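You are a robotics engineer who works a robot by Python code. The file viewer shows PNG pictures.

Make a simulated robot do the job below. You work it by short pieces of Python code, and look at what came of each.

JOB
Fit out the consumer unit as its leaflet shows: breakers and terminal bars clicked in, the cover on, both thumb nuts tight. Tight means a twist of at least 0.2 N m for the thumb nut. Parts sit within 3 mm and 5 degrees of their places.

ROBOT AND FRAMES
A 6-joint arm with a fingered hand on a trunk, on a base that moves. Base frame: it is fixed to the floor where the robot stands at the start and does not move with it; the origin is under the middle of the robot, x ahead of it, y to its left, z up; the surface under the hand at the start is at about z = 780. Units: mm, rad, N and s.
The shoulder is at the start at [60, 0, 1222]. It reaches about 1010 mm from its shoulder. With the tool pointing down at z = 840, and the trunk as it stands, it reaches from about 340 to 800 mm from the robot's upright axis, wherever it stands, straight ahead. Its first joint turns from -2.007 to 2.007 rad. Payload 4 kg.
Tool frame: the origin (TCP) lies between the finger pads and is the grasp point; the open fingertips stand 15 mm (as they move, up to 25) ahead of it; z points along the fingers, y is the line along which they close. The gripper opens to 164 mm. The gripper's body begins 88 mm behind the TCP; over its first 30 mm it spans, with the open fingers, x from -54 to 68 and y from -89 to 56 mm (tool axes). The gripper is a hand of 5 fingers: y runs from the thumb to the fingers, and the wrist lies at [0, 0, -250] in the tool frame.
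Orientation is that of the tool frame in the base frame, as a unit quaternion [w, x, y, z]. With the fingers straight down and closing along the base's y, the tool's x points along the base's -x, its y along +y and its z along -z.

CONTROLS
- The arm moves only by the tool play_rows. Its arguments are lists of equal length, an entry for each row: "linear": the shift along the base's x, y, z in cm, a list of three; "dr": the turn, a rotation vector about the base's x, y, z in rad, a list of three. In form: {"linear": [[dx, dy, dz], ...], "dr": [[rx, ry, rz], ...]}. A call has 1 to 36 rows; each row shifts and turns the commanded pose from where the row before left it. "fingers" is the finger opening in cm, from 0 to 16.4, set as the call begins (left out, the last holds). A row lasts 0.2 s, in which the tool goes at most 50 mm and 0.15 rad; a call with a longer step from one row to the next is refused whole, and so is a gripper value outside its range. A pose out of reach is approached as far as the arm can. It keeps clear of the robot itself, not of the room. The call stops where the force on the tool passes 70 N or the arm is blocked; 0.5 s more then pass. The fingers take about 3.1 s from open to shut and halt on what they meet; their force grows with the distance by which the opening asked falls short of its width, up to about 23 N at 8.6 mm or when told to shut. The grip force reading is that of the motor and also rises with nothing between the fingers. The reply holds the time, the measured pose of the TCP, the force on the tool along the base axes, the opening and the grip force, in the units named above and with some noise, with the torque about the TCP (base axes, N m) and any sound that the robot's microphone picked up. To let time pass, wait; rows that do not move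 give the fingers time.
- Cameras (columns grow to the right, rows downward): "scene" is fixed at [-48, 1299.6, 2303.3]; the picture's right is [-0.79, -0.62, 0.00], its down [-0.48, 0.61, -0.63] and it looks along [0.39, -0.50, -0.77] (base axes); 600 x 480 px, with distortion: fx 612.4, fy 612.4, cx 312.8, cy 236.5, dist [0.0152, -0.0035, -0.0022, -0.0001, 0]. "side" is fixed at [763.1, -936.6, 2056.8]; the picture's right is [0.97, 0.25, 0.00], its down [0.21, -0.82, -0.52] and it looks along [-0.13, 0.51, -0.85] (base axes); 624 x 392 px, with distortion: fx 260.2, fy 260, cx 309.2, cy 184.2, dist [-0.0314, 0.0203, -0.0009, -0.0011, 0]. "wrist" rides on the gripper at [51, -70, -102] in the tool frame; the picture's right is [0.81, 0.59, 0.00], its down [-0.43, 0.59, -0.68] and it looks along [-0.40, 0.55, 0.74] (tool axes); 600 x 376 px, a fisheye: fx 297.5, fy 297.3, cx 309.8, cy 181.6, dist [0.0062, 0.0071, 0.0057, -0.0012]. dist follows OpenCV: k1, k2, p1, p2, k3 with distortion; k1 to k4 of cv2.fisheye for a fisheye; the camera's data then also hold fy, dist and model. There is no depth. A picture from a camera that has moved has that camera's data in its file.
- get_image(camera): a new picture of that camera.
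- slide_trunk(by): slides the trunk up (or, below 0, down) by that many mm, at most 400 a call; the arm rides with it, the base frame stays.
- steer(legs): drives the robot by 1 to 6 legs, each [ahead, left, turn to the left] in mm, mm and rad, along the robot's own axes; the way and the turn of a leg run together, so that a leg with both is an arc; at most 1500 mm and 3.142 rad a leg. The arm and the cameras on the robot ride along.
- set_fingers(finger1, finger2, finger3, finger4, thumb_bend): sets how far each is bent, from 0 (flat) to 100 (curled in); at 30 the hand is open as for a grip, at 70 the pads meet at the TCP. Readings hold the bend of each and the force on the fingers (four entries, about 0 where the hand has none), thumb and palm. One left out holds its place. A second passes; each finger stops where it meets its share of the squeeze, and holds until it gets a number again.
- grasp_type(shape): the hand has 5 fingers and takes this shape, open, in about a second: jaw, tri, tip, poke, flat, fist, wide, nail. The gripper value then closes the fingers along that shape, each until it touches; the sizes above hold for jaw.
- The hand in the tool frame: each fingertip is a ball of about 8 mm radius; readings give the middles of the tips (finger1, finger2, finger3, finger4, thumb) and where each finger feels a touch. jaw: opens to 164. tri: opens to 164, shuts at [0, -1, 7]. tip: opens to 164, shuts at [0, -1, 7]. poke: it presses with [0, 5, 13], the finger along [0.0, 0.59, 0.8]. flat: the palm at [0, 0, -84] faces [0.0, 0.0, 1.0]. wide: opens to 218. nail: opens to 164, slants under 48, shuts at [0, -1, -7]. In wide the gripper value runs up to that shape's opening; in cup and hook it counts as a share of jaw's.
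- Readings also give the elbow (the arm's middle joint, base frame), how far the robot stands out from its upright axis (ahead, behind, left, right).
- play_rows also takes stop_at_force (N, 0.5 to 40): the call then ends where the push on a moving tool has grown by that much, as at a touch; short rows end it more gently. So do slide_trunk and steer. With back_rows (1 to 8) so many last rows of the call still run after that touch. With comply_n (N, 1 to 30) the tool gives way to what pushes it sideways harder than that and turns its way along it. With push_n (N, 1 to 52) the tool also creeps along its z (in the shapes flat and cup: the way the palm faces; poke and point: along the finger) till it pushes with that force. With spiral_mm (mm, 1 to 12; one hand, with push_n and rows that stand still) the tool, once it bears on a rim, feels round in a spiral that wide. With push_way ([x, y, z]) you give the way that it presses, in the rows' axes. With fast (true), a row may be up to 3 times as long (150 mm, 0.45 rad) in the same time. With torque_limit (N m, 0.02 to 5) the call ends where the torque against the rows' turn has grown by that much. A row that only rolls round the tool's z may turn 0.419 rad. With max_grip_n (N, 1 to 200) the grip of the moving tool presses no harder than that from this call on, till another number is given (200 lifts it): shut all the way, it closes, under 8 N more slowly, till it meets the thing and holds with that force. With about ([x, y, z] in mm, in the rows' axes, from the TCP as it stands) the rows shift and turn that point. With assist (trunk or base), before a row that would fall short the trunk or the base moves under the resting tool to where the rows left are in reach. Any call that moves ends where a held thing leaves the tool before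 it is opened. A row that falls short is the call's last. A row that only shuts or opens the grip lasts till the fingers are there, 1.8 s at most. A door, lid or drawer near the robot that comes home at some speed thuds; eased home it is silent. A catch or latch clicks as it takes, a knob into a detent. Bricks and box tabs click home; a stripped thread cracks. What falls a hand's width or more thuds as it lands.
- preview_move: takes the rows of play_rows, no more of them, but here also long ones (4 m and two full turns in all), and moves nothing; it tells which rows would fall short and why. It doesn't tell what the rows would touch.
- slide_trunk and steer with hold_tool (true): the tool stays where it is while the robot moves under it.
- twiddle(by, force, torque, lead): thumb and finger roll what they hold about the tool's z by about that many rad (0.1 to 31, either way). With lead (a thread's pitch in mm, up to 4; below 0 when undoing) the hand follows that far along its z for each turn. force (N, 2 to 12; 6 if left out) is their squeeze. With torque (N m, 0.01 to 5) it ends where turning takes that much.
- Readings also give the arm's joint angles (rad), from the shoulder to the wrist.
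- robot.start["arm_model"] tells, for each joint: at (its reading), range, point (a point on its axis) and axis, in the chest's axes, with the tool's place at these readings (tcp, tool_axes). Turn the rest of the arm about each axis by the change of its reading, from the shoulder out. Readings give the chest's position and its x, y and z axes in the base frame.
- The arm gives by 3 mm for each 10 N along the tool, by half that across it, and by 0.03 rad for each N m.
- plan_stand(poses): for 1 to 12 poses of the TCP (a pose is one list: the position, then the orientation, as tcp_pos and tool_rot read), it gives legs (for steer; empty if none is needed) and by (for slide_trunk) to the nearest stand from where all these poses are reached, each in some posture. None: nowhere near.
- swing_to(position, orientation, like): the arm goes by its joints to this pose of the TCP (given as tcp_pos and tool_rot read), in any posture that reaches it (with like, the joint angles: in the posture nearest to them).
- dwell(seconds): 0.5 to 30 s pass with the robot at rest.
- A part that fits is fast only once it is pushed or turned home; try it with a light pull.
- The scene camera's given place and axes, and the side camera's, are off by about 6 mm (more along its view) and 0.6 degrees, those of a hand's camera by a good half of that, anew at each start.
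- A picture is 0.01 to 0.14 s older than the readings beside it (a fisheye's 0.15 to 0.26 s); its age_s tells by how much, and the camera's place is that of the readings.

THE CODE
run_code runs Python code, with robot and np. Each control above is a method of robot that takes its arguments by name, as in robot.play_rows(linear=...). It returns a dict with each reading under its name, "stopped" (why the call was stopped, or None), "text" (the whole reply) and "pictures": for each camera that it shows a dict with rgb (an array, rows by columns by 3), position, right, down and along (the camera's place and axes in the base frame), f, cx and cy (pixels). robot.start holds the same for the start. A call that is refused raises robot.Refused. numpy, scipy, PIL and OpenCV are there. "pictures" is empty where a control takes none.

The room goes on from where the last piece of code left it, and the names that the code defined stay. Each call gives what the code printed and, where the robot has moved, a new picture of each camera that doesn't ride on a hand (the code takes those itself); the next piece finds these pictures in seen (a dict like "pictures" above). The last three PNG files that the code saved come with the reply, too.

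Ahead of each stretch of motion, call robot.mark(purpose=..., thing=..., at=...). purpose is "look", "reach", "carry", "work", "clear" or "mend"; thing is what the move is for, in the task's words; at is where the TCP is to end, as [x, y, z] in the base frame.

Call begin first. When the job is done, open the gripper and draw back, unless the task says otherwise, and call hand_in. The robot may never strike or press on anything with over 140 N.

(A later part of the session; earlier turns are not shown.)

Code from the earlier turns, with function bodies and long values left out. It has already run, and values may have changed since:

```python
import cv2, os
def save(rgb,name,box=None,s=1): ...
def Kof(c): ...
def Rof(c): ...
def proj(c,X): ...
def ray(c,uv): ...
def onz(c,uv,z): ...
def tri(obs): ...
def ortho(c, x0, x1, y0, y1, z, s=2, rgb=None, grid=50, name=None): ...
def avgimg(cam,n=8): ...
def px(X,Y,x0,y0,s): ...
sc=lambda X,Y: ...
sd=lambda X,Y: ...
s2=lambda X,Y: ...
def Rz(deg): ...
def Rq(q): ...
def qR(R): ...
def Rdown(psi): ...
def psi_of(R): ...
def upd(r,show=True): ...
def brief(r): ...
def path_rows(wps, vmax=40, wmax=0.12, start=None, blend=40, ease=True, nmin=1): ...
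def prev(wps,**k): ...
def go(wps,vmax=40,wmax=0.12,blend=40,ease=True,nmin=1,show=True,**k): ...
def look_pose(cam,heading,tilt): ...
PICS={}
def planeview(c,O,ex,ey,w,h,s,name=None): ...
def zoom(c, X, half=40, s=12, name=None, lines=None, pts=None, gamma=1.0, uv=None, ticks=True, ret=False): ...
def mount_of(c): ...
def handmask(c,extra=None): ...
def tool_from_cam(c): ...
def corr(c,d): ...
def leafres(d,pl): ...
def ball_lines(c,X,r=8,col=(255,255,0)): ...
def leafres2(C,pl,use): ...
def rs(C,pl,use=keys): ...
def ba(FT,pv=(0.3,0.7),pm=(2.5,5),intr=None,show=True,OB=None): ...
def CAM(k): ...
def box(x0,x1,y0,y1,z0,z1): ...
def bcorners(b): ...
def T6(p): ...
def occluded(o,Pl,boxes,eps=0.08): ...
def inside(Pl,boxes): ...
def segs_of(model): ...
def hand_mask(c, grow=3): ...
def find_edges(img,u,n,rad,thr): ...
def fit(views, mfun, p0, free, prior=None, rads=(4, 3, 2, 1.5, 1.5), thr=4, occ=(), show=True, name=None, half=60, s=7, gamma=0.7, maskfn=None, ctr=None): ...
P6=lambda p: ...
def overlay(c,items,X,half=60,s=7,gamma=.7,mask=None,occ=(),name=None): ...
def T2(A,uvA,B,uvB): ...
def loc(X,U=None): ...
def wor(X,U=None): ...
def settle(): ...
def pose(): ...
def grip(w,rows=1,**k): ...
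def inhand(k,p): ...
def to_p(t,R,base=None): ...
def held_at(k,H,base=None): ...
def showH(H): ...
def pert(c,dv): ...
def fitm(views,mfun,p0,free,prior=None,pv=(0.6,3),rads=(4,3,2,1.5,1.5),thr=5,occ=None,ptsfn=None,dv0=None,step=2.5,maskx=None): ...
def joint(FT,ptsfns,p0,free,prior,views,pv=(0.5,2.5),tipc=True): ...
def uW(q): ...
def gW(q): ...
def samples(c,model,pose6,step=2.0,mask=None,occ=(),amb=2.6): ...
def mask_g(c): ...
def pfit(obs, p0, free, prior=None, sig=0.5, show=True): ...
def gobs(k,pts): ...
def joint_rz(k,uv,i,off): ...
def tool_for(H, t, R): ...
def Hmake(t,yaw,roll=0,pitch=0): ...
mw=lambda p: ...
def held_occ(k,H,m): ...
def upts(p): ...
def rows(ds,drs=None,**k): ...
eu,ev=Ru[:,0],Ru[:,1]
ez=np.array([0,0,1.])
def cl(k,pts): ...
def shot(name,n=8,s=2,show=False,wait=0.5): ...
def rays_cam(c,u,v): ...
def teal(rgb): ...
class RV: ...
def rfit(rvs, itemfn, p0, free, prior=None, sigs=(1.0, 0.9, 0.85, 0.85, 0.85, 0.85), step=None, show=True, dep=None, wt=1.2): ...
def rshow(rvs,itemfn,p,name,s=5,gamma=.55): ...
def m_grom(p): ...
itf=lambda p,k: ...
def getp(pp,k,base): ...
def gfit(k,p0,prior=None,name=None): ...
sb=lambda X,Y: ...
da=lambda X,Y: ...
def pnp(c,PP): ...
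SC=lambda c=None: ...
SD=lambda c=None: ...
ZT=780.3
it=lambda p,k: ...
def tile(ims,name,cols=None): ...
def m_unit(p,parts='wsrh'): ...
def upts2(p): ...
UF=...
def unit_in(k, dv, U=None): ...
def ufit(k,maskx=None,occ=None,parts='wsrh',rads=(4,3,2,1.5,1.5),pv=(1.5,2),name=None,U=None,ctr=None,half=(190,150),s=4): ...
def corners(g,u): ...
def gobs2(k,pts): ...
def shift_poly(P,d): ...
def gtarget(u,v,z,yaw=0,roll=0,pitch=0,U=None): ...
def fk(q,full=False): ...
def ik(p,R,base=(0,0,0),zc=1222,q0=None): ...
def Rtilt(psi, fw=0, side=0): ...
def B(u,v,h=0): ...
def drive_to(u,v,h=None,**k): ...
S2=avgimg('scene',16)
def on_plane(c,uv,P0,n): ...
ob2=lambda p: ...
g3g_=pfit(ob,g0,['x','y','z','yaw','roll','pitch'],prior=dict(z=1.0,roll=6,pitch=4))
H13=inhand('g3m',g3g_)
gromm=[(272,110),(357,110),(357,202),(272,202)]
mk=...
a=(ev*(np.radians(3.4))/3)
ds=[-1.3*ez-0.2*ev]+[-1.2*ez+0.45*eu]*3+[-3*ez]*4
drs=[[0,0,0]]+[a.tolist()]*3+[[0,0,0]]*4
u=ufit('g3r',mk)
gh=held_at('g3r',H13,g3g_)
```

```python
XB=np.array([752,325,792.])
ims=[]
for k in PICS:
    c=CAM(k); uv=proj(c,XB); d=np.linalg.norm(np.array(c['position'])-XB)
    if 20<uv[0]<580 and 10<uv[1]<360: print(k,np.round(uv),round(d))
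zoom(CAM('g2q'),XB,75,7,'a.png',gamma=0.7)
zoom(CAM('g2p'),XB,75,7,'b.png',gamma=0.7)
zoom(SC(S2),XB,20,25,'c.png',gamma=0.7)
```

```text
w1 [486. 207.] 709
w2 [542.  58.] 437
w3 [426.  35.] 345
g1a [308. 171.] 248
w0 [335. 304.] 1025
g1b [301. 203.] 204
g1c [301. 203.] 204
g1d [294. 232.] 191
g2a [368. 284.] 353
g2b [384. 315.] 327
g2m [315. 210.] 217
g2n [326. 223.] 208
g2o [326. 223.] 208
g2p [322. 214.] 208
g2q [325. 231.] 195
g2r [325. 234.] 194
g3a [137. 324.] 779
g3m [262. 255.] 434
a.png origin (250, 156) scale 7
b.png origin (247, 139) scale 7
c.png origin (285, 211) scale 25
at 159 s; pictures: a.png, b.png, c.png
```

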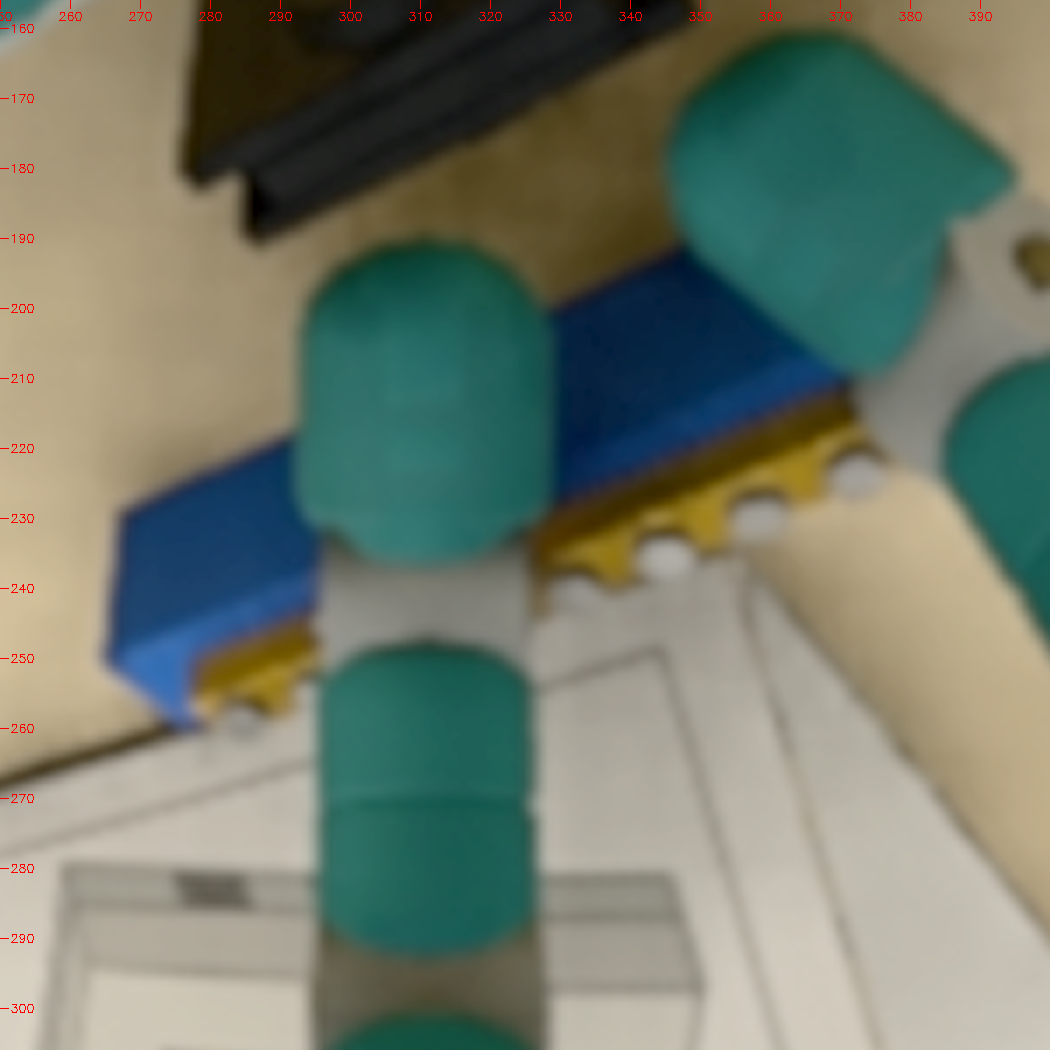

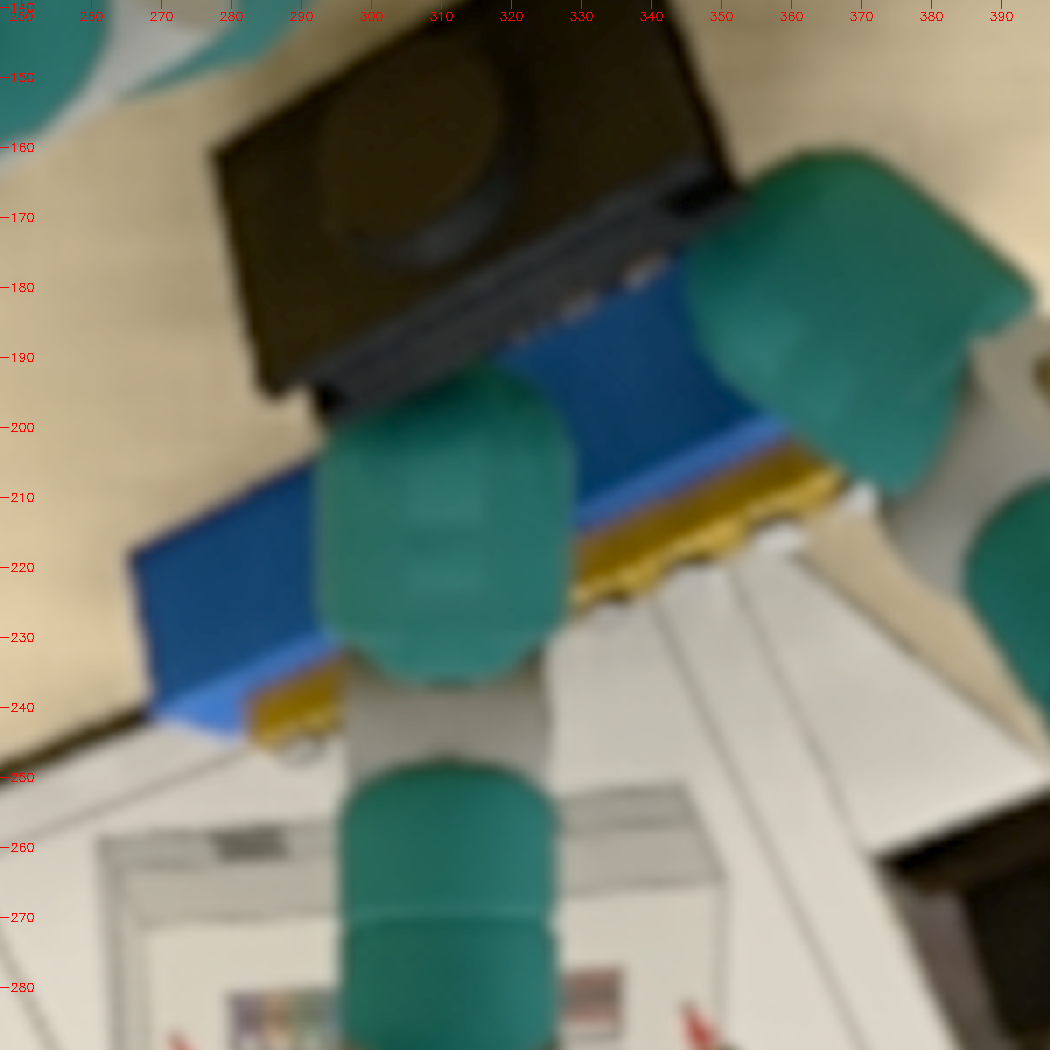

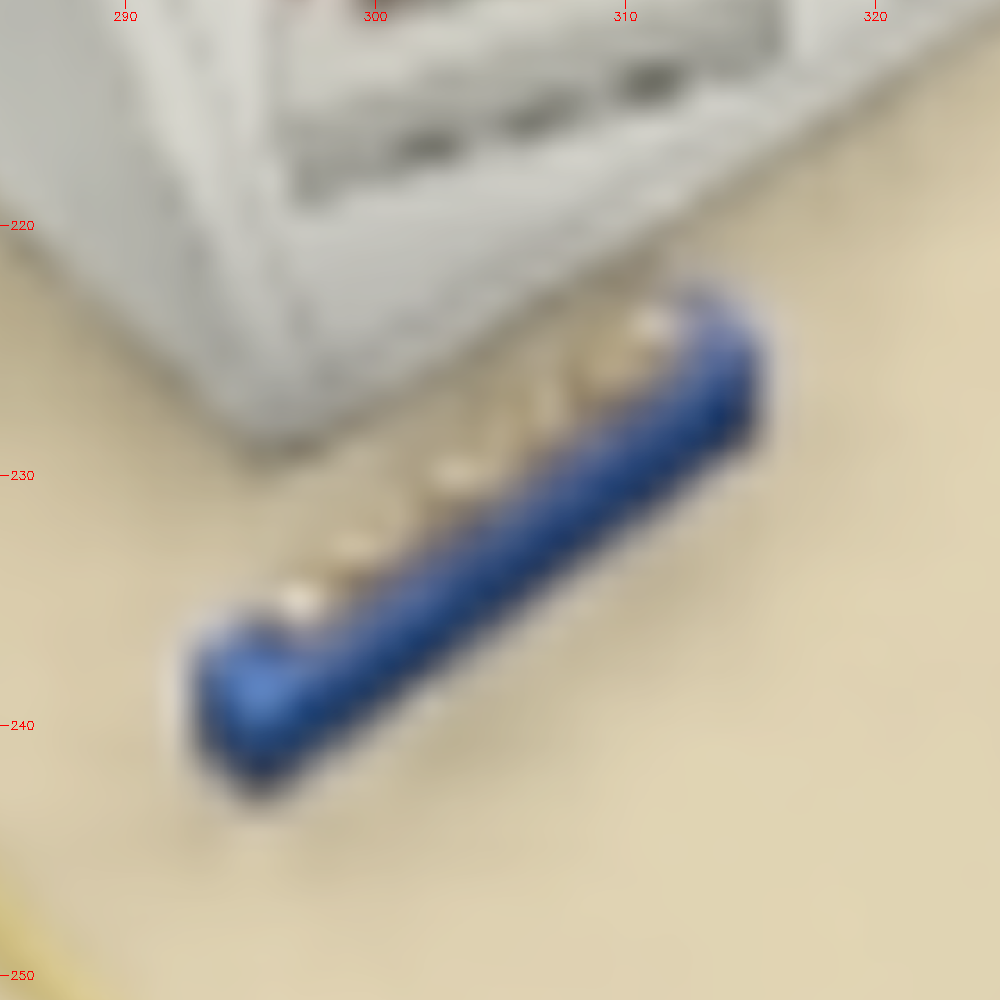

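```python
ims=[zoom(CAM(k),XB,h,s,ret=True,gamma=0.7) for k,h,s in [('g1a',70,7),('w3',49,10),('w2',49,10),('g1d',70,7)]]
tile(ims,'a.png',2)
```

```text
at 159 s; pictures: a.png
```

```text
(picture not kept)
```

```python
def m_bar(p):
    return [box(-p['L']/2,p['L']/2,-p['T']/2,p['T']/2,0,p['H']),box(-p['l']/2,p['l']/2,-p['t']/2,p['t']/2,p['H'],p['H']+p['h'])]
def bpts(p):
    L,T,H=p['L']/2,p['T']/2,p['H']
    return [('g1a',(-L,T,0),(261.3,166)),('g1a',(L,T,0),(359.3,136.8)),('g1a',(-L,T,H),(258.3,180.5)),('g1a',(L,T,H),(362.7,150.3)),('g1a',(-L,-T,H),(265.5,192.3)),('g1a',(L,-T,H),(366.8,163)),
            ('w3',(-L,T,0),(388.3,21.5)),('w3',(L,T,0),(462.8,25.3)),('w3',(L,T,H),(469.8,34)),('w3',(L,-T,H),(466.8,43.3)),('w3',(-L,-T,H),(390.7,40.3)),('w3',(-L,-T,0),(387.3,31.5)),
            ('g2q',(-L,T,0),(267,229.3)),('g2q',(-L,T,H),(264.5,250.3)),('g2q',(-L,-T,H),(276,261)),('g2p',(-L,T,0),(265,218)),('g2p',(-L,T,H),(268,241))]
b0=dict(x=752,y=325,z=ZT,yaw=84,L=90,T=15,H=18,l=74,t=8,h=5)
V=['g1a','w3','g2q','g2p','g1d']
BB,dv,C=fitm(V,m_bar,b0,['x','y','yaw','L','T','H','l','t','h'],pv=(1,2),rads=(0,3,2,1.5,1.5),ptsfn=bpts,step=2)
tile([overlay(c,[(m_bar(BB),P6(BB))],XB,70,7,.7) for c in C[:4]],'a.png',2)
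print(loc([BB['x'],BB['y'],ZT],UF))
for k,uv in [('g1a',(327.5,182)),('g1a',(238,202)),('w3',(427.5,51.5)),('w3',(377,47.7))]: print(loc(onz(CAM(k),uv,ZT+1),UF))
print(loc([916,298,1048],UF),loc([834,-114,1048],UF),loc([688,-81,780],UF))
```

```text
n [331, 89, 140, 127, 125] cost 40.9 x=748.71(0.68) y=329.22(0.65) yaw=82.15(0.21) L=88.96(0.56) T=15.96(0.38) H=18.54(0.23) l=72.25(0.85) t=7.02(0.28) h=5.05(0.18)
    g1a [-0.51 -0.22 -0.08 -0.64  0.54 -0.4 ]
    w3 [-0.71  0.35 -0.22 -1.09 -0.49  0.33]
    g2q [ 0.7   0.15  0.36  0.42 -0.45  0.16]
    g2p [ 0.08 -0.08 -0.34 -0.09  0.06  0.3 ]
    g1d [ 0.47 -0.24  0.72  0.66  0.02  0.16]
[-297.58  118.57    0.49]
[-305.98  148.39    1.49]
[-215.06  153.14    1.49]
[-307.02  149.33    1.49]
[-245.4   151.36    1.49]
[-308.35  288.41  268.19] [111.18 309.98 268.19] [115.   160.35   0.19]
at 159 s; pictures: a.png
```

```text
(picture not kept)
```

```python
XH=wor([-58,60,15],UF); XG=wor([58,60,15],UF)
L_=[]
for k in PICS:
    c=CAM(k); m=hand_mask(c,0)
    for nm,X in (('L',XH),('R',XG)):
        P=np.array([proj(c,X+eu*s) for s in np.linspace(-45,45,10)]); ok=[(0<=a<600 and 0<=b<376 and not m[int(b),int(a)]) for a,b in P]
        if sum(ok)>=6: print(k,nm,sum(ok),round(np.linalg.norm(np.array(c['position'])-X)),np.round(P.mean(0)))
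```

```text
w1 R 10 439 [397. 113.]
g1a L 10 344 [ 73. 173.]
g1a R 10 442 [ 25. 191.]
w0 L 9 806 [330. 268.]
w0 R 7 714 [314. 246.]
g1b L 10 321 [ 41. 199.]
g1c L 10 321 [ 41. 199.]
g1d L 10 315 [ 26. 219.]
g2b R 6 488 [129. 328.]
g2j L 6 257 [560. 207.]
g2m L 10 338 [ 82. 275.]
g2m R 10 445 [ 49. 293.]
g2n L 10 328 [ 82. 287.]
g2n R 10 435 [ 48. 303.]
g2o L 10 328 [ 82. 287.]
g2o R 10 435 [ 48. 303.]
g2p L 10 328 [ 79. 280.]
g2p R 10 436 [ 46. 297.]
g2q L 10 332 [ 81. 260.]
g2q R 10 440 [ 49. 276.]
g2r L 10 331 [ 79. 262.]
g2r R 10 439 [ 48. 277.]
g2y R 6 276 [360. 279.]
g3a L 10 982 [ 87. 323.]
g3a R 10 1093 [ 78. 326.]
g3n R 7 313 [420. 159.]
at 159 s; pictures: none, as the robot has not moved
```

```python
ims=[zoom(CAM('g3n'),None,60,8,ret=True,gamma=0.55,uv=(410,165)),zoom(CAM('g3n'),None,40,12,ret=True,gamma=0.55,uv=(535,85)),zoom(CAM('g1a'),None,60,8,ret=True,gamma=0.55,uv=(65,175)),zoom(CAM('w1'),None,60,8,ret=True,gamma=0.55,uv=(375,110))]
tile(ims,'a.png',2)
```

```text
at 159 s; pictures: a.png
```

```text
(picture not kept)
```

```python
p,R_=pose()
robot.mark(purpose='clear', thing='grommet 3', at=(p+[0,0,40]).tolist())
r=grip(2.4)
XB=np.array([BB['x'],BB['y'],ZT]); psi=BB['yaw']-180; Rt=Rtilt(psi,4); yv=Rdown(psi)[:,1]
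tg=XB+[0,0,50]-2*yv
robot.mark(purpose='reach', thing='blue terminal bar', at=(XB+[0,0,22]).tolist())
r=rows([[0,0,4],[0,0,10],[0,0,16]])
wps=[(wor([60,-75,100],UF),Rdown(-110)),(wor([-150,40,125],UF),Rdown(-102)),(tg+[0,0,45]-8*yv,Rt),(tg,Rt)]
prev(wps)
r=go(wps,vmax=45,fingers=3.4)
shot('b1a',show=True)
overlay('b1a',[(m_bar(BB),P6(BB))],XB+[0,0,10],85,6,0.7,name='a.png')
```

```text
t 160.4 tcp [457.5  19.4 804.2] psi -113.4 z [ 0.05 -0.09 -0.99] F [-4.8  9.2  2.3] M [-0.54 -0.46 -0.05] open 25.4 grip 0.0 ff [0.0, 0.3, 25.9, 0.0, 0.0, 0.1] stop None
   >> mean force: [-2.63, 4.38, 3.09] | touch: [-, -, [-30.6, 44.0, -25.9], -, -] | joints allow a turn about the tool's z of: [3.142, -2.793]
t 161.5 tcp [459.1  16.3 834. ] psi -113.2 z [ 0.04 -0.07 -1.  ] F [-1.1  0.8  0.2] M [ 0.   -0.01  0.02] open 24.5 grip 0.1 ff [0.1, 0.0, 0.0, 0.0, 0.0, 0.0] stop None
   >> joints allow a turn about the tool's z of: [3.142, -2.793]
15 rows: every row is in reach
fingertips at the last pose, as now bent (base frame): [[728.0, 435.0, 829.0], [764.0, 337.0, 824.0], [763.0, 313.0, 824.0], [704.0, 239.0, 825.0], [729.0, 331.0, 822.0]]
t 165.1 tcp [747.7 328.1 828.9] psi -98.0 z [ 0.07 -0.01 -1.  ] F [-0.3 -0.3 -0.1] M [0.02 0.   0.02] open 34.1 grip 0.0 ff [0.0, 0.0, 0.0, 0.0, 0.0, 0.0] stop None
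   >> joints allow a turn about the tool's z of: [2.793, -3.142]
t 165.6 tcp [747.6 328.1 828.8] psi -98.0 z [ 0.07 -0.01 -1.  ] F [-0.1 -0.1 -0.1] M [0.03 0.04 0.03] open 34.1 grip 0.0 ff [0.0, 0.1, 0.0, 0.0, 0.0, 0.0] stop None
   >> mean force: [-0.38, -0.09, -0.02]
b1a rest tcp [746.73 329.28 830.1 ] psi -97.96 z [71.2 -8.8]
at 166 s; pictures: scene, side, b1a.png, a.png
```

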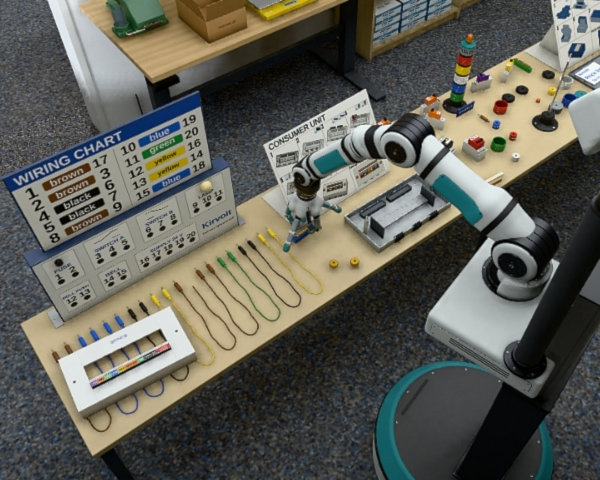

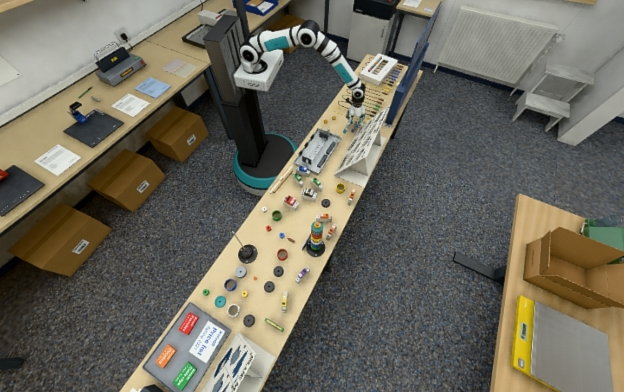

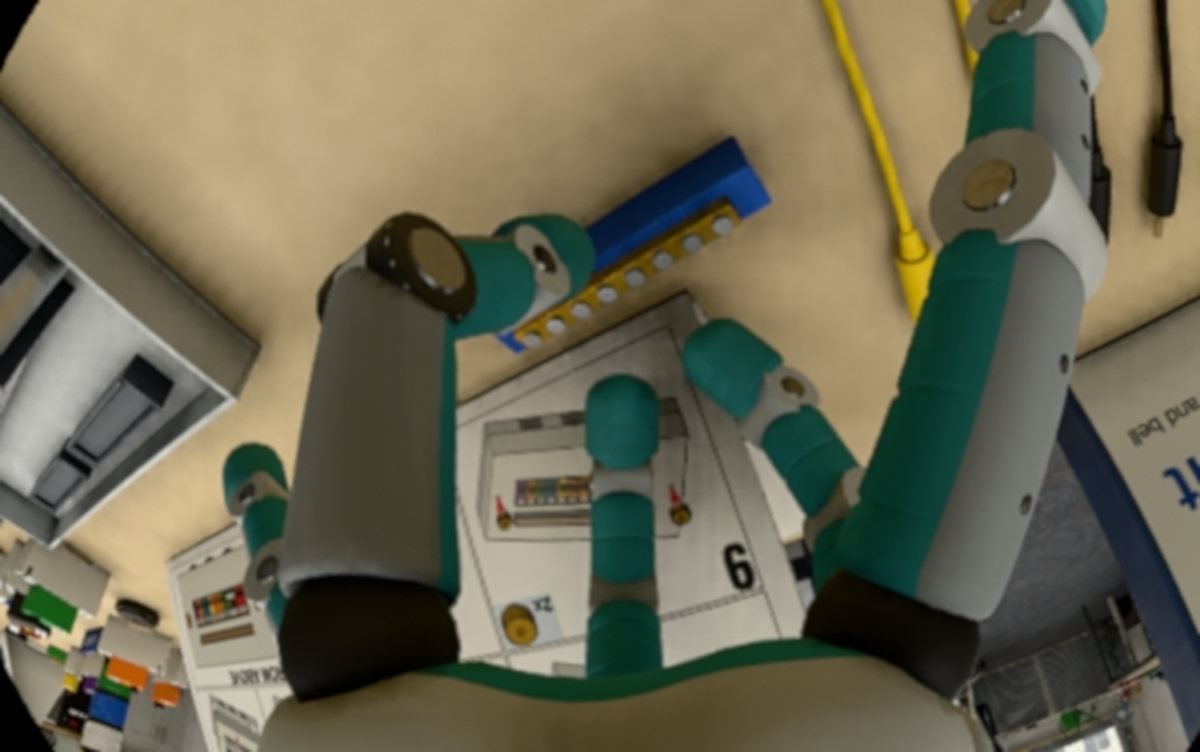

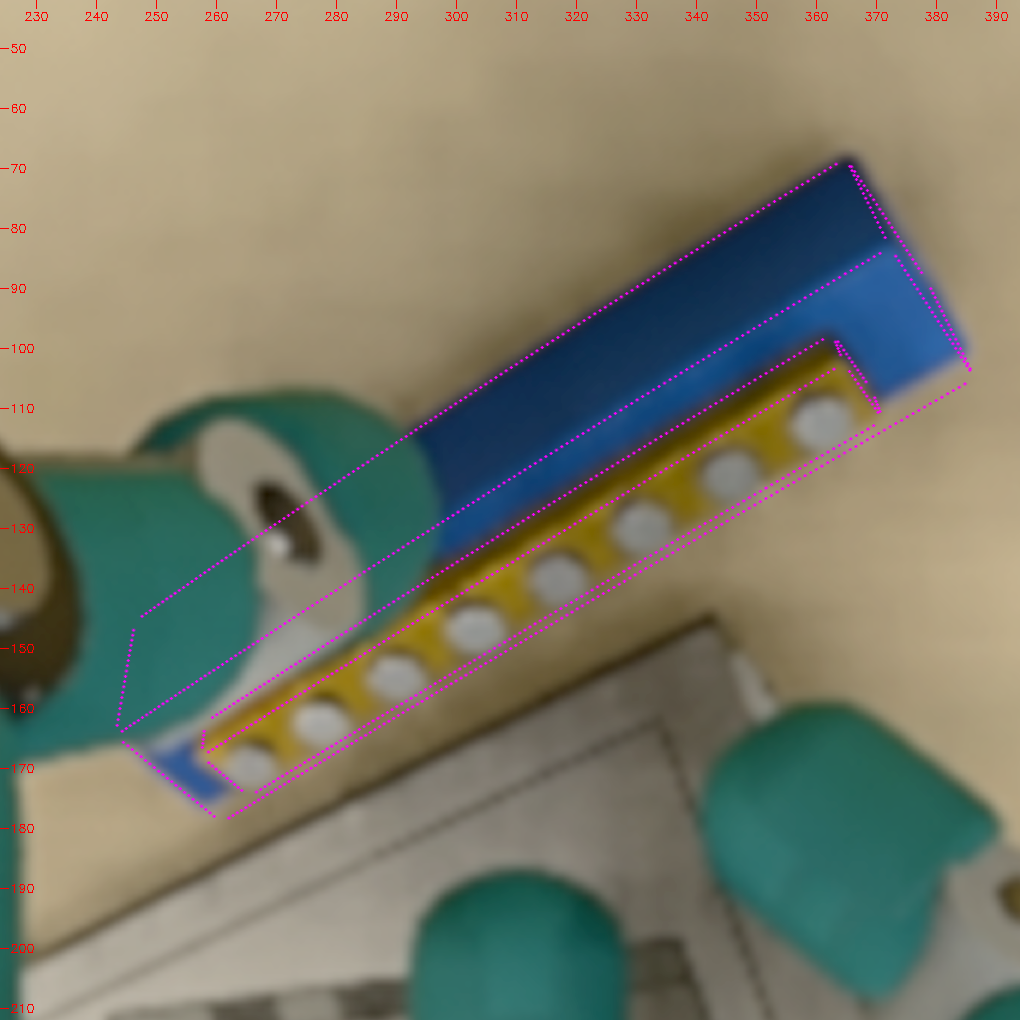

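```python
V=['b1a','g1a','w3','g2q','g2p','g1d']
def bpts2(p):
    L,T,H=p['L']/2,p['T']/2,p['H']
    return bpts(p)+[('b1a',(L,T,0),(365.7,67.3)),('b1a',(L,-T,H),(385.5,101)),('b1a',(-L,-T,H),(258.5,176.7))]
def m_barb(p): return m_bar(p)[:1]
b1=dict(BB); b1.update(T=14.8)
BB2,dv,C=fitm(V,m_bar,b1,['x','y','yaw','L','T','H','l','t','h'],pv=(1,2),rads=(0,2,1.5,1.2),ptsfn=bpts2,step=2)
overlay(C[0],[(m_bar(BB2),P6(BB2))],XB+[0,0,10],85,6,0.7,name='a.png')
bA,dv,C=fitm(['b1a'],m_bar,BB2,['x','y','yaw'],pv=(0.01,0.01),rads=(2,1.5,1.2),step=2)
showH(inhand('b1a',bA))
```

```text
n [287, 295, 88, 138, 115, 120] cost 45.8 x=748.14(0.59) y=329.49(0.58) yaw=82.08(0.17) L=89.27(0.48) T=14.97(0.28) H=18.59(0.22) l=72.34(0.76) t=6.99(0.20) h=5.34(0.17)
    b1a [ 0.34 -0.31 -0.13  0.09 -0.01 -0.02]
    g1a [-0.66  0.    0.02 -0.67  0.43 -0.42]
    w3 [-0.79  0.37 -0.23 -1.19 -0.53  0.33]
    g2q [ 0.59  0.05  0.25  0.43 -0.35  0.25]
    g2p [-0.01 -0.08 -0.26 -0.11  0.1   0.13]
    g1d [ 0.54 -0.03  0.54  0.54 -0.16  0.16]
n [287] cost 7.9 x=747.87(0.11) y=329.78(0.31) yaw=82.08(0.25)
    b1a [ 0. -0. -0. -0.  0. -0.]
in hand t [ 0.59 -2.51 49.74] rot(deg) [-179.96    4.11    0.06]
at 166 s; pictures: a.png
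```

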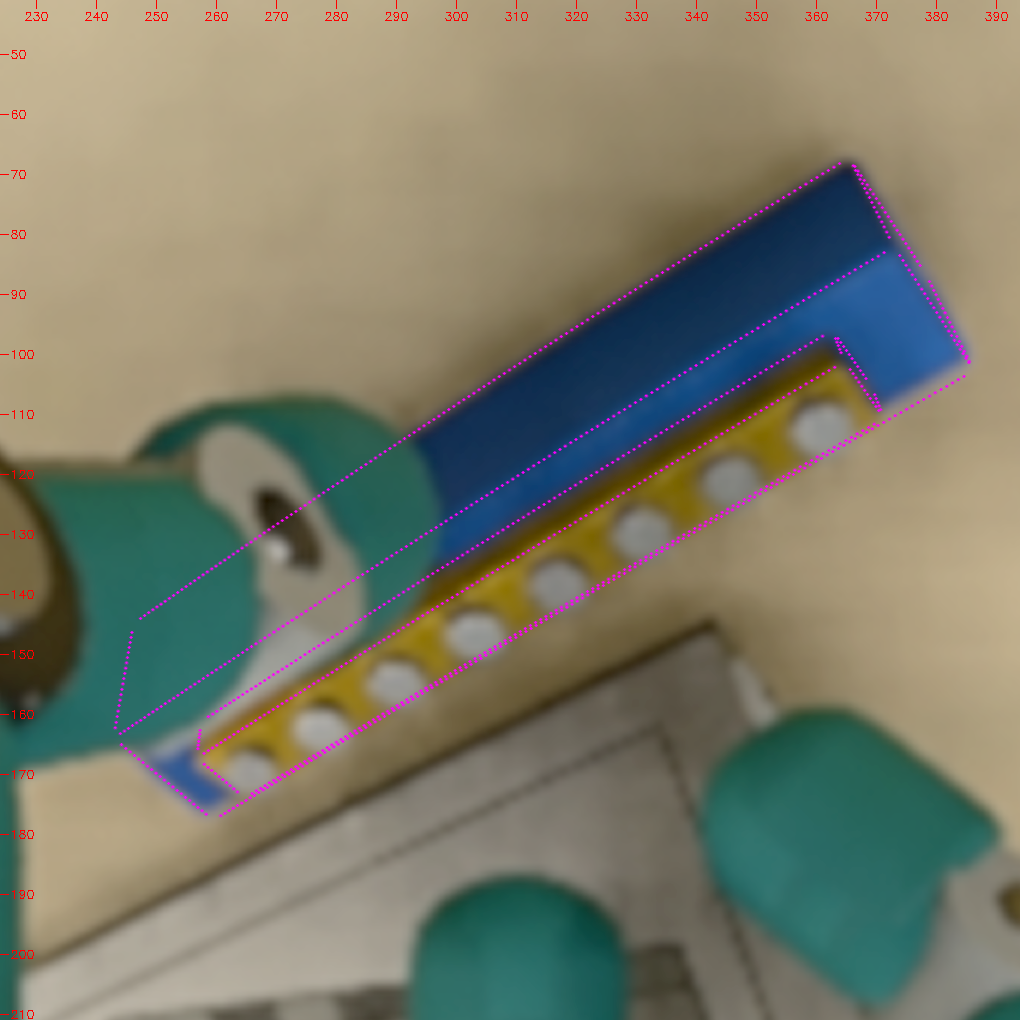

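```python
p,R_=pose()
d=-29.6*ez+1.6*yv+0.5*R_[:,0]
r=go([(p+d,R_)],vmax=12,stop_at_force=4)
r=grip(0.6)
print(r['fingertips'])
shot('b1b',show=False)
bB,dv,C=fitm(['b1b'],m_bar,bA,['x','y','z','yaw','roll','pitch'],prior=dict(z=1,roll=3,pitch=2),pv=(0.01,0.01),rads=(4,3,2,1.5,1.2),step=2)
HB=inhand('b1b',bB); showH(HB)
overlay('b1b',[(m_bar(bB),P6(bB))],XB+[0,0,10],95,6,0.7,name='a.png')
```

```text
t 167.3 tcp [748.9 329.8 800.2] psi -98.0 z [ 0.07 -0.01 -1.  ] F [-2.6 -0.1  1.1] M [-0.09 -0.08  0.  ] open 34.1 grip 0.0 ff [0.0, 0.0, 2.5, 0.0, 0.0, 0.1] stop None
   >> touch: [-, -, [-24.6, 38.7, -2.8], -, -] | joints allow a turn about the tool's z of: [2.793, -3.142]
t 168.6 tcp [749.9 330.1 800.7] psi -98.0 z [ 0.07 -0.01 -1.  ] F [ 1.1  1.1 -0.4] M [ 0.02 -0.01  0.01] open 13.1 grip 18.8 ff [0.0, 8.4, 7.7, 0.0, 14.3, 0.1] stop None
   >> mean force: [-0.47, 0.15, 0.3] | touch: [-, [5.7, 6.7, 6.1], [-6.2, 6.5, 6.5], -, [0.1, -9.0, 5.7]] | joints allow a turn about the tool's z of: [2.793, -3.142]
[[104.4, -34.0, -4.9], [7.2, 11.4, 6.1], [-6.3, 11.0, 6.2], [-105.6, -34.7, -5.5], [-0.2, -14.8, 6.3]]
t 169.1 tcp [750.  330.1 800.6] psi -98.0 z [ 0.07 -0.01 -1.  ] F [-0.7 -0.6 -0.7] M [ 0.01 -0.03 -0.01] open 12.7 grip 19.2 ff [0.0, 10.2, 10.1, 0.1, 18.1, 0.0] stop None
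   >> mean force: [0.16, 0.31, -0.34] | touch: [-, [6.4, 6.2, 6.2], [-6.9, 6.1, 5.8], -, [-0.1, -9.2, 6.3]]
b1b rest tcp [748.6  329.08 799.91] psi -97.99 z [70.1 -8.5]
n [153] cost 10.5 x=747.74(0.80) y=329.80(0.33) z=780.35(0.95) yaw=78.18(0.87) roll=-0.33(1.30) pitch=-0.23(1.02)
    b1b [ 0. -0. -0. -0.  0.  0.]
in hand t [ 0.57 -2.33 19.44] rot(deg) [176.16   3.71   0.12]
at 169 s; pictures: scene, side, a.png
```

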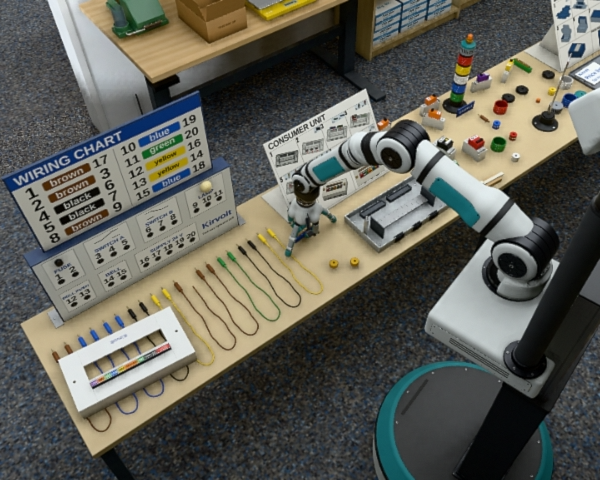

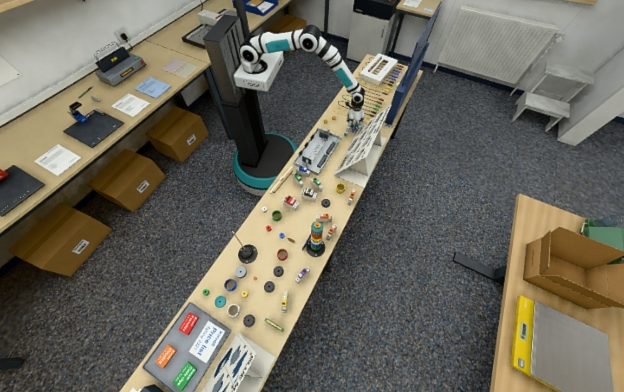

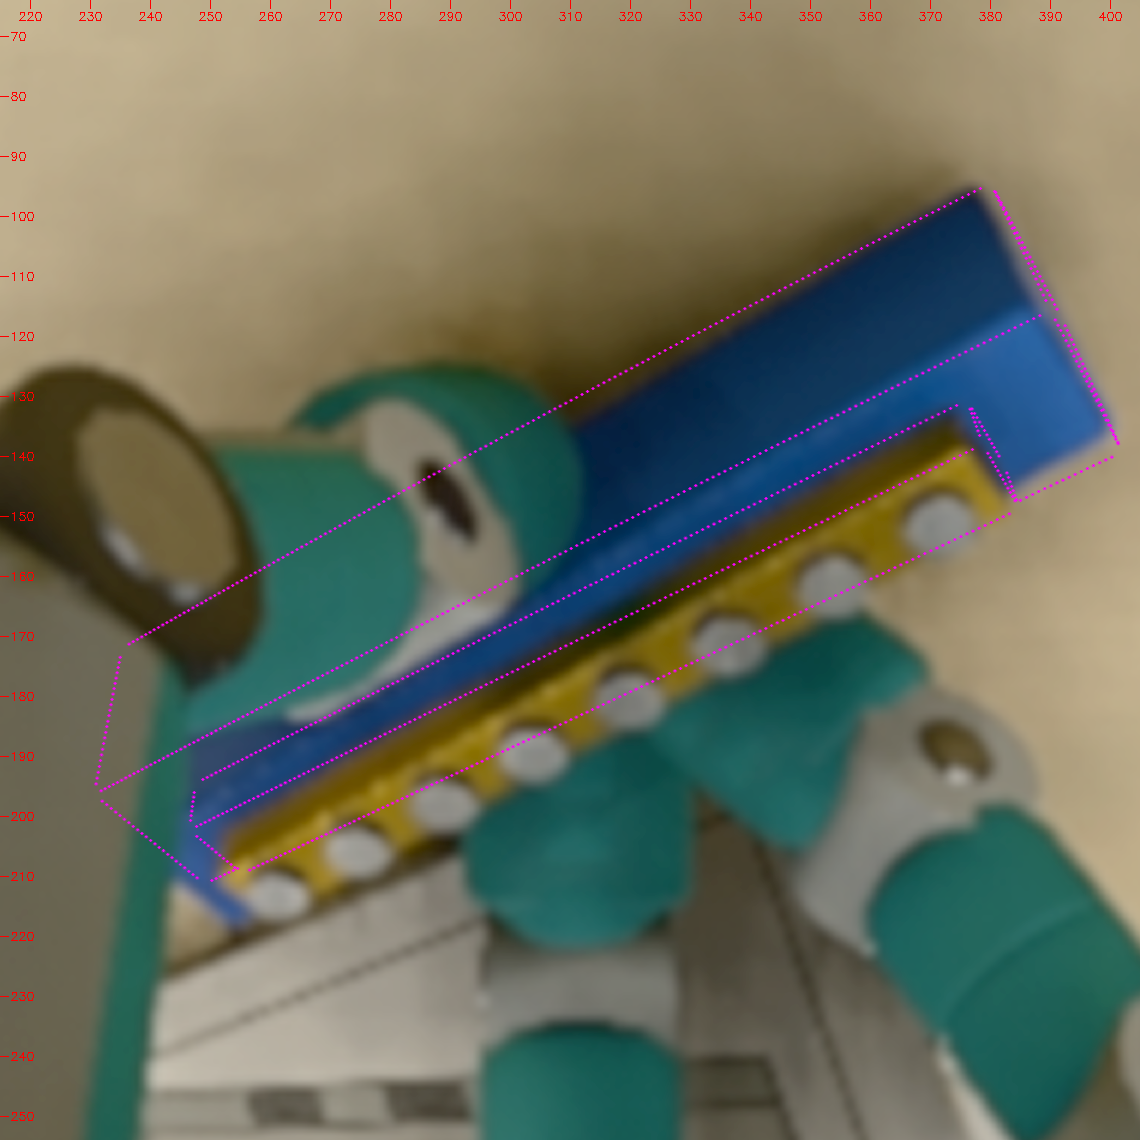

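```python
sa=[(360.7,112.5),(345.3,121.3),(330.8,129.7),(316.8,138.3),(303,147),(290,154.7),(277.2,162.3),(265.7,169.3)]
def barobs(k,scr,pts):
    def f(p):
        L,T,H=p['L']/2,p['T']/2,p['H']
        Xs={'nbL':(L,T,0),'ntL':(L,T,H),'ftL':(L,-T,H),'ftR':(-L,-T,H),'nbR':(-L,T,0),'ntR':(-L,T,H),'fbL':(L,-T,0),'fbR':(-L,-T,0)}
        return [(k,((3.5-i)*p['sp'],0,p['sz']),uv) for i,uv in enumerate(scr) if uv is not None]+[(k,Xs[n],uv) for n,uv in pts.items()]
    return f
bA.update(sp=9,sz=25.3)
bA=pfit(barobs('b1a',sa,{'nbL':(365.7,67.3),'ftL':(385.5,101),'ftR':(258.5,176.7)}),bA,['sp','sz'])
sb=[(371.7,151.3),(353.7,161.8),(336.3,171.8),(319.7,180.5),(303.7,189.5),(289,198.3),(274.7,206),(261.7,213.5)]
bB=pfit(barobs('b1b',sb,{'nbL':(378,94.7),'ntL':(387.3,114.7),'ftL':(401,136),'ftR':(255,219.3)}),bA,['x','y','z','yaw','roll','pitch'],prior=dict(z=1,roll=3,pitch=2))
HB=inhand('b1b',bB); showH(HB)
overlay('b1b',[(m_bar(bB),P6(bB))],XB+[0,0,10],95,6,0.7,name='a.png')
```

```text
pfit sp=9.04(0.04) sz=25.98(0.15) res [0.5, 0.0, 0.9, -0.0, 0.8, 0.2, 0.6, 0.0, 0.8, -0.5, 0.7, -0.2, 1.0, -0.2, 0.6, 0.1, -0.2, -0.0, 0.7, 1.7, 1.1, 0.9]
pfit x=749.49(0.33) y=329.01(0.22) z=782.38(0.27) yaw=82.97(0.28) roll=-2.16(0.68) pitch=0.35(0.31) res [0.4, 0.1, 0.3, -0.3, 0.3, -0.5, 0.2, 0.2, 0.3, 0.1, -0.1, -0.3, 0.1, -0.1, -0.2, -0.2, -1.1, -0.6, -0.9, -0.3, 0.6, 1.9, 0.1, 0.0]
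in hand t [ 0.04 -0.35 17.54] rot(deg) [-179.02    1.89    0.36]
at 169 s; pictures: a.png
```

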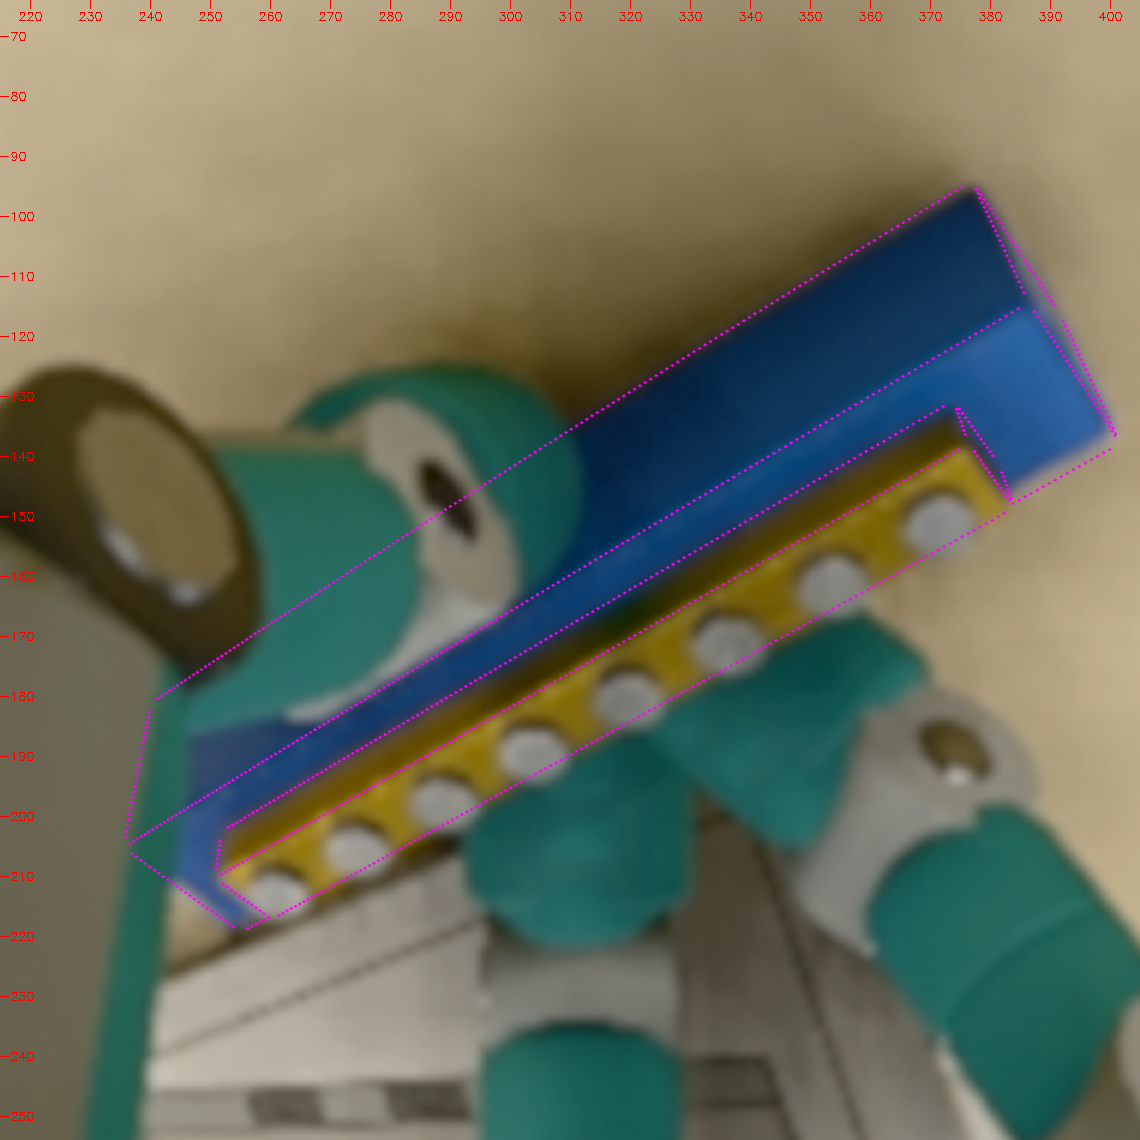

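```python
bq=dict(bB); bq['z']=ZT+0.2
bB=pfit(barobs('b1b',sb,{'nbL':(378,94.7),'ntL':(387.3,114.7),'ftL':(401,136),'ftR':(255,219.3)}),bq,['x','y','yaw','roll','pitch','L','sp','sz'],prior=dict(roll=3,pitch=2,L=1,sp=.2,sz=.7))
HB=inhand('b1b',bB); showH(HB)
t,R=gtarget(-57.8,60.05,18+7)
pt,Rt=tool_for(HB,t,R); print(pt,psi_of(Rt),Rt[:,2])
p,R_=pose()
wps=[(p+[0,0,30]-6*yv,R_),(wor([-260,95,105],UF),R_),(wor([-120,65,110],UF),Rt),(pt+[0,0,30],Rt),(pt,Rt)]
prev(wps)
robot.mark(purpose='carry', thing='blue terminal bar to the left holder', at=(pt-[0,0,10]).tolist())
r=go(wps,vmax=40,blend=30)
shot('b1c',show=True)
```

```text
pfit x=750.88(0.30) y=327.86(0.17) yaw=82.93(0.36) roll=-2.54(0.89) pitch=0.50(0.38) L=91.09(0.39) sp=9.14(0.06) sz=26.41(0.31) res [0.0, 0.3, 0.1, -0.1, 0.1, -0.4, 0.1, 0.3, 0.3, 0.2, 0.0, -0.2, 0.2, -0.0, -0.0, -0.1, -0.6, -0.3, -0.6, -0.7, 0.7, 1.2, -0.3, -0.0]
in hand t [-0.91  1.05 19.53] rot(deg) [-179.05    1.51    0.51]
[631.84 112.24 824.31] -105.1532744212829 [ 0.03  0.   -1.  ]
11 rows: every row is in reach
fingertips at the last pose, as now bent (base frame): [[628.0, 213.0, 822.0], [645.0, 116.0, 818.0], [642.0, 102.0, 818.0], [578.0, 27.0, 821.0], [619.0, 116.0, 818.0]]
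t 172.4 tcp [633.  112.  823.9] psi -104.8 z [ 0.03 -0.   -1.  ] F [-0.3 -0.7 -0.4] M [ 0.01  0.01 -0.01] open 11.9 grip 16.0 ff [0.1, 8.4, 9.5, 0.0, 16.9, 0.0] stop None
   >> touch: [-, [7.3, 5.0, 5.7], [-7.2, 4.8, 5.5], -, [-0.2, -9.1, 5.6]] | joints allow a turn about the tool's z of: [3.142, -2.793]
t 172.9 tcp [632.9 112.  823.8] psi -104.8 z [ 0.03 -0.   -1.  ] F [ 0.7 -0.5  0.3] M [ 0.01  0.02 -0.02] open 11.9 grip 15.4 ff [0.0, 8.4, 9.4, 0.1, 16.9, 0.0] stop None
   >> mean force: [-0.02, 0.17, -1.13] | touch: [-, [6.7, 4.7, 6.2], [-6.5, 4.8, 5.4], -, [-0.5, -8.7, 6.4]]
b1c rest tcp [633.21 111.88 822.84] psi -104.82 z [28.  -1.3]
at 173 s; pictures: scene, side, b1c.png
```

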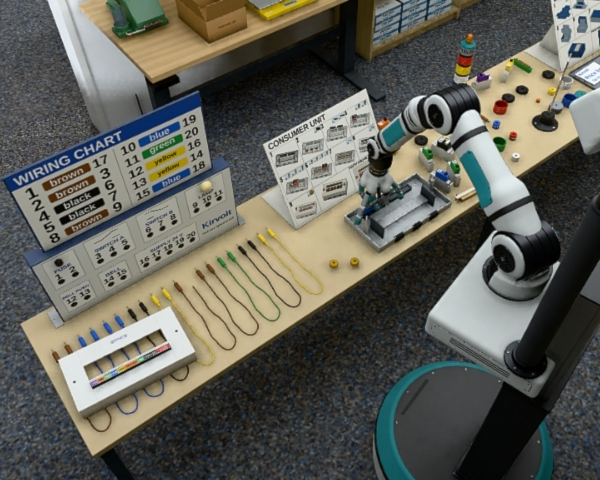

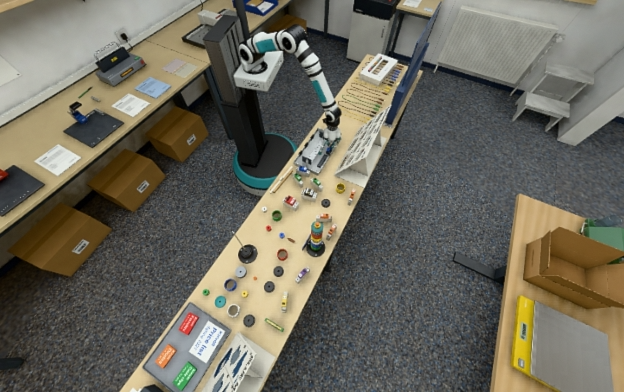

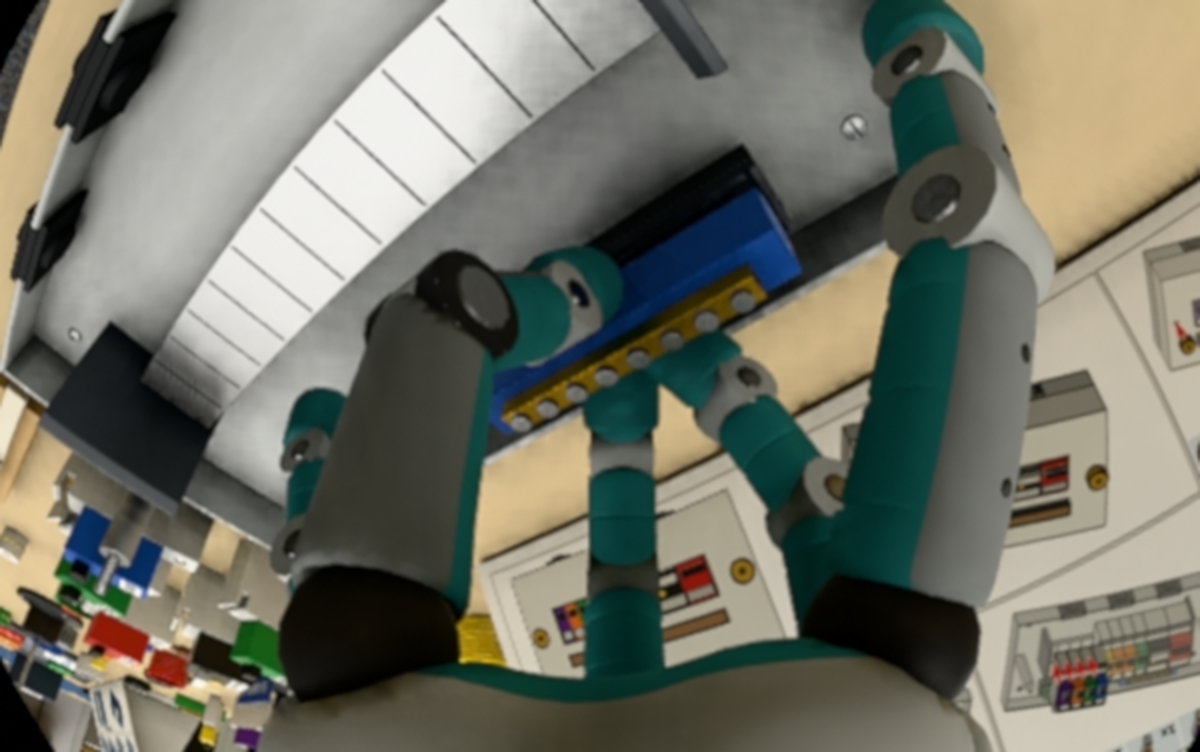

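```python
def find_screws(k,p,rad=5):
    c=CAM(k); t,R=T6(P6(p)); im=c['rgb'].astype(np.float32); out=[]
    S=4; big=cv2.resize(im,None,fx=S,fy=S,interpolation=cv2.INTER_CUBIC)
    for i in range(8):
        uv=proj(c,t+R@[(3.5-i)*p['sp'],0,p['sz']])
        for it in range(6):
            x0,y0=(uv+0.5)*S-0.5; ys,xs=np.mgrid[int(y0)-rad*S-8:int(y0)+rad*S+9,int(x0)-rad*S-8:int(x0)+rad*S+9]
            P=big[ys,xs]; mn=P.min(2); mx=P.max(2); w=np.clip(mn-0.75*mx,0,None)*((xs-x0)**2+(ys-y0)**2<(rad*S+6)**2); w=(w>0.5*w.max())*1.0
            uv=(np.array([(w*xs).sum(),(w*ys).sum()])/w.sum()+0.5)/S-0.5
        out.append(tuple(uv.round(1)))
    return out
bh=held_at('b1c',HB,bB)
print(find_screws('b1b',bB)); sc=find_screws('b1c',bh); print(sc)
barm=[(240,195),(300,130),(380,88),(407,135),(250,225)]
u=ufit('b1c',[barm],rads=(5,4,3,2,1.5),pv=(2,2),name='a.png',ctr=wor([0,20,15],UF),half=(230,150))
overlay('b1c',[(m_unit(u,'h'),P6(u)),(m_bar(bh),P6(bh))],wor([-85,60,25],u),50,11,0.45,name='b.png')
print(loc([bh['x'],bh['y'],bh['z']],u),bh['yaw']-180-u['yaw'])
```

```text
[(np.float64(371.8), np.float64(151.8)), (np.float64(354.1), np.float64(162.2)), (np.float64(336.6), np.float64(172.0)), (np.float64(320.0), np.float64(181.0)), (np.float64(303.9), np.float64(189.9)), (np.float64(289.4), np.float64(198.4)), (np.float64(274.8), np.float64(206.0)), (np.float64(260.7), np.float64(213.7))]
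[(np.float64(371.3), np.float64(151.1)), (np.float64(353.1), np.float64(160.6)), (np.float64(335.8), np.float64(170.0)), (np.float64(318.6), np.float64(179.3)), (np.float64(302.8), np.float64(188.3)), (np.float64(288.1), np.float64(196.8)), (np.float64(274.3), np.float64(205.7)), (np.float64(260.5), np.float64(213.4))]
n [500] cost 27.0 
    b1c [-0.93  0.45  0.42  0.17  2.14  1.45]
[-57.64  60.28  23.96] 0.30699005280665403
at 173 s; pictures: a.png, b.png
```

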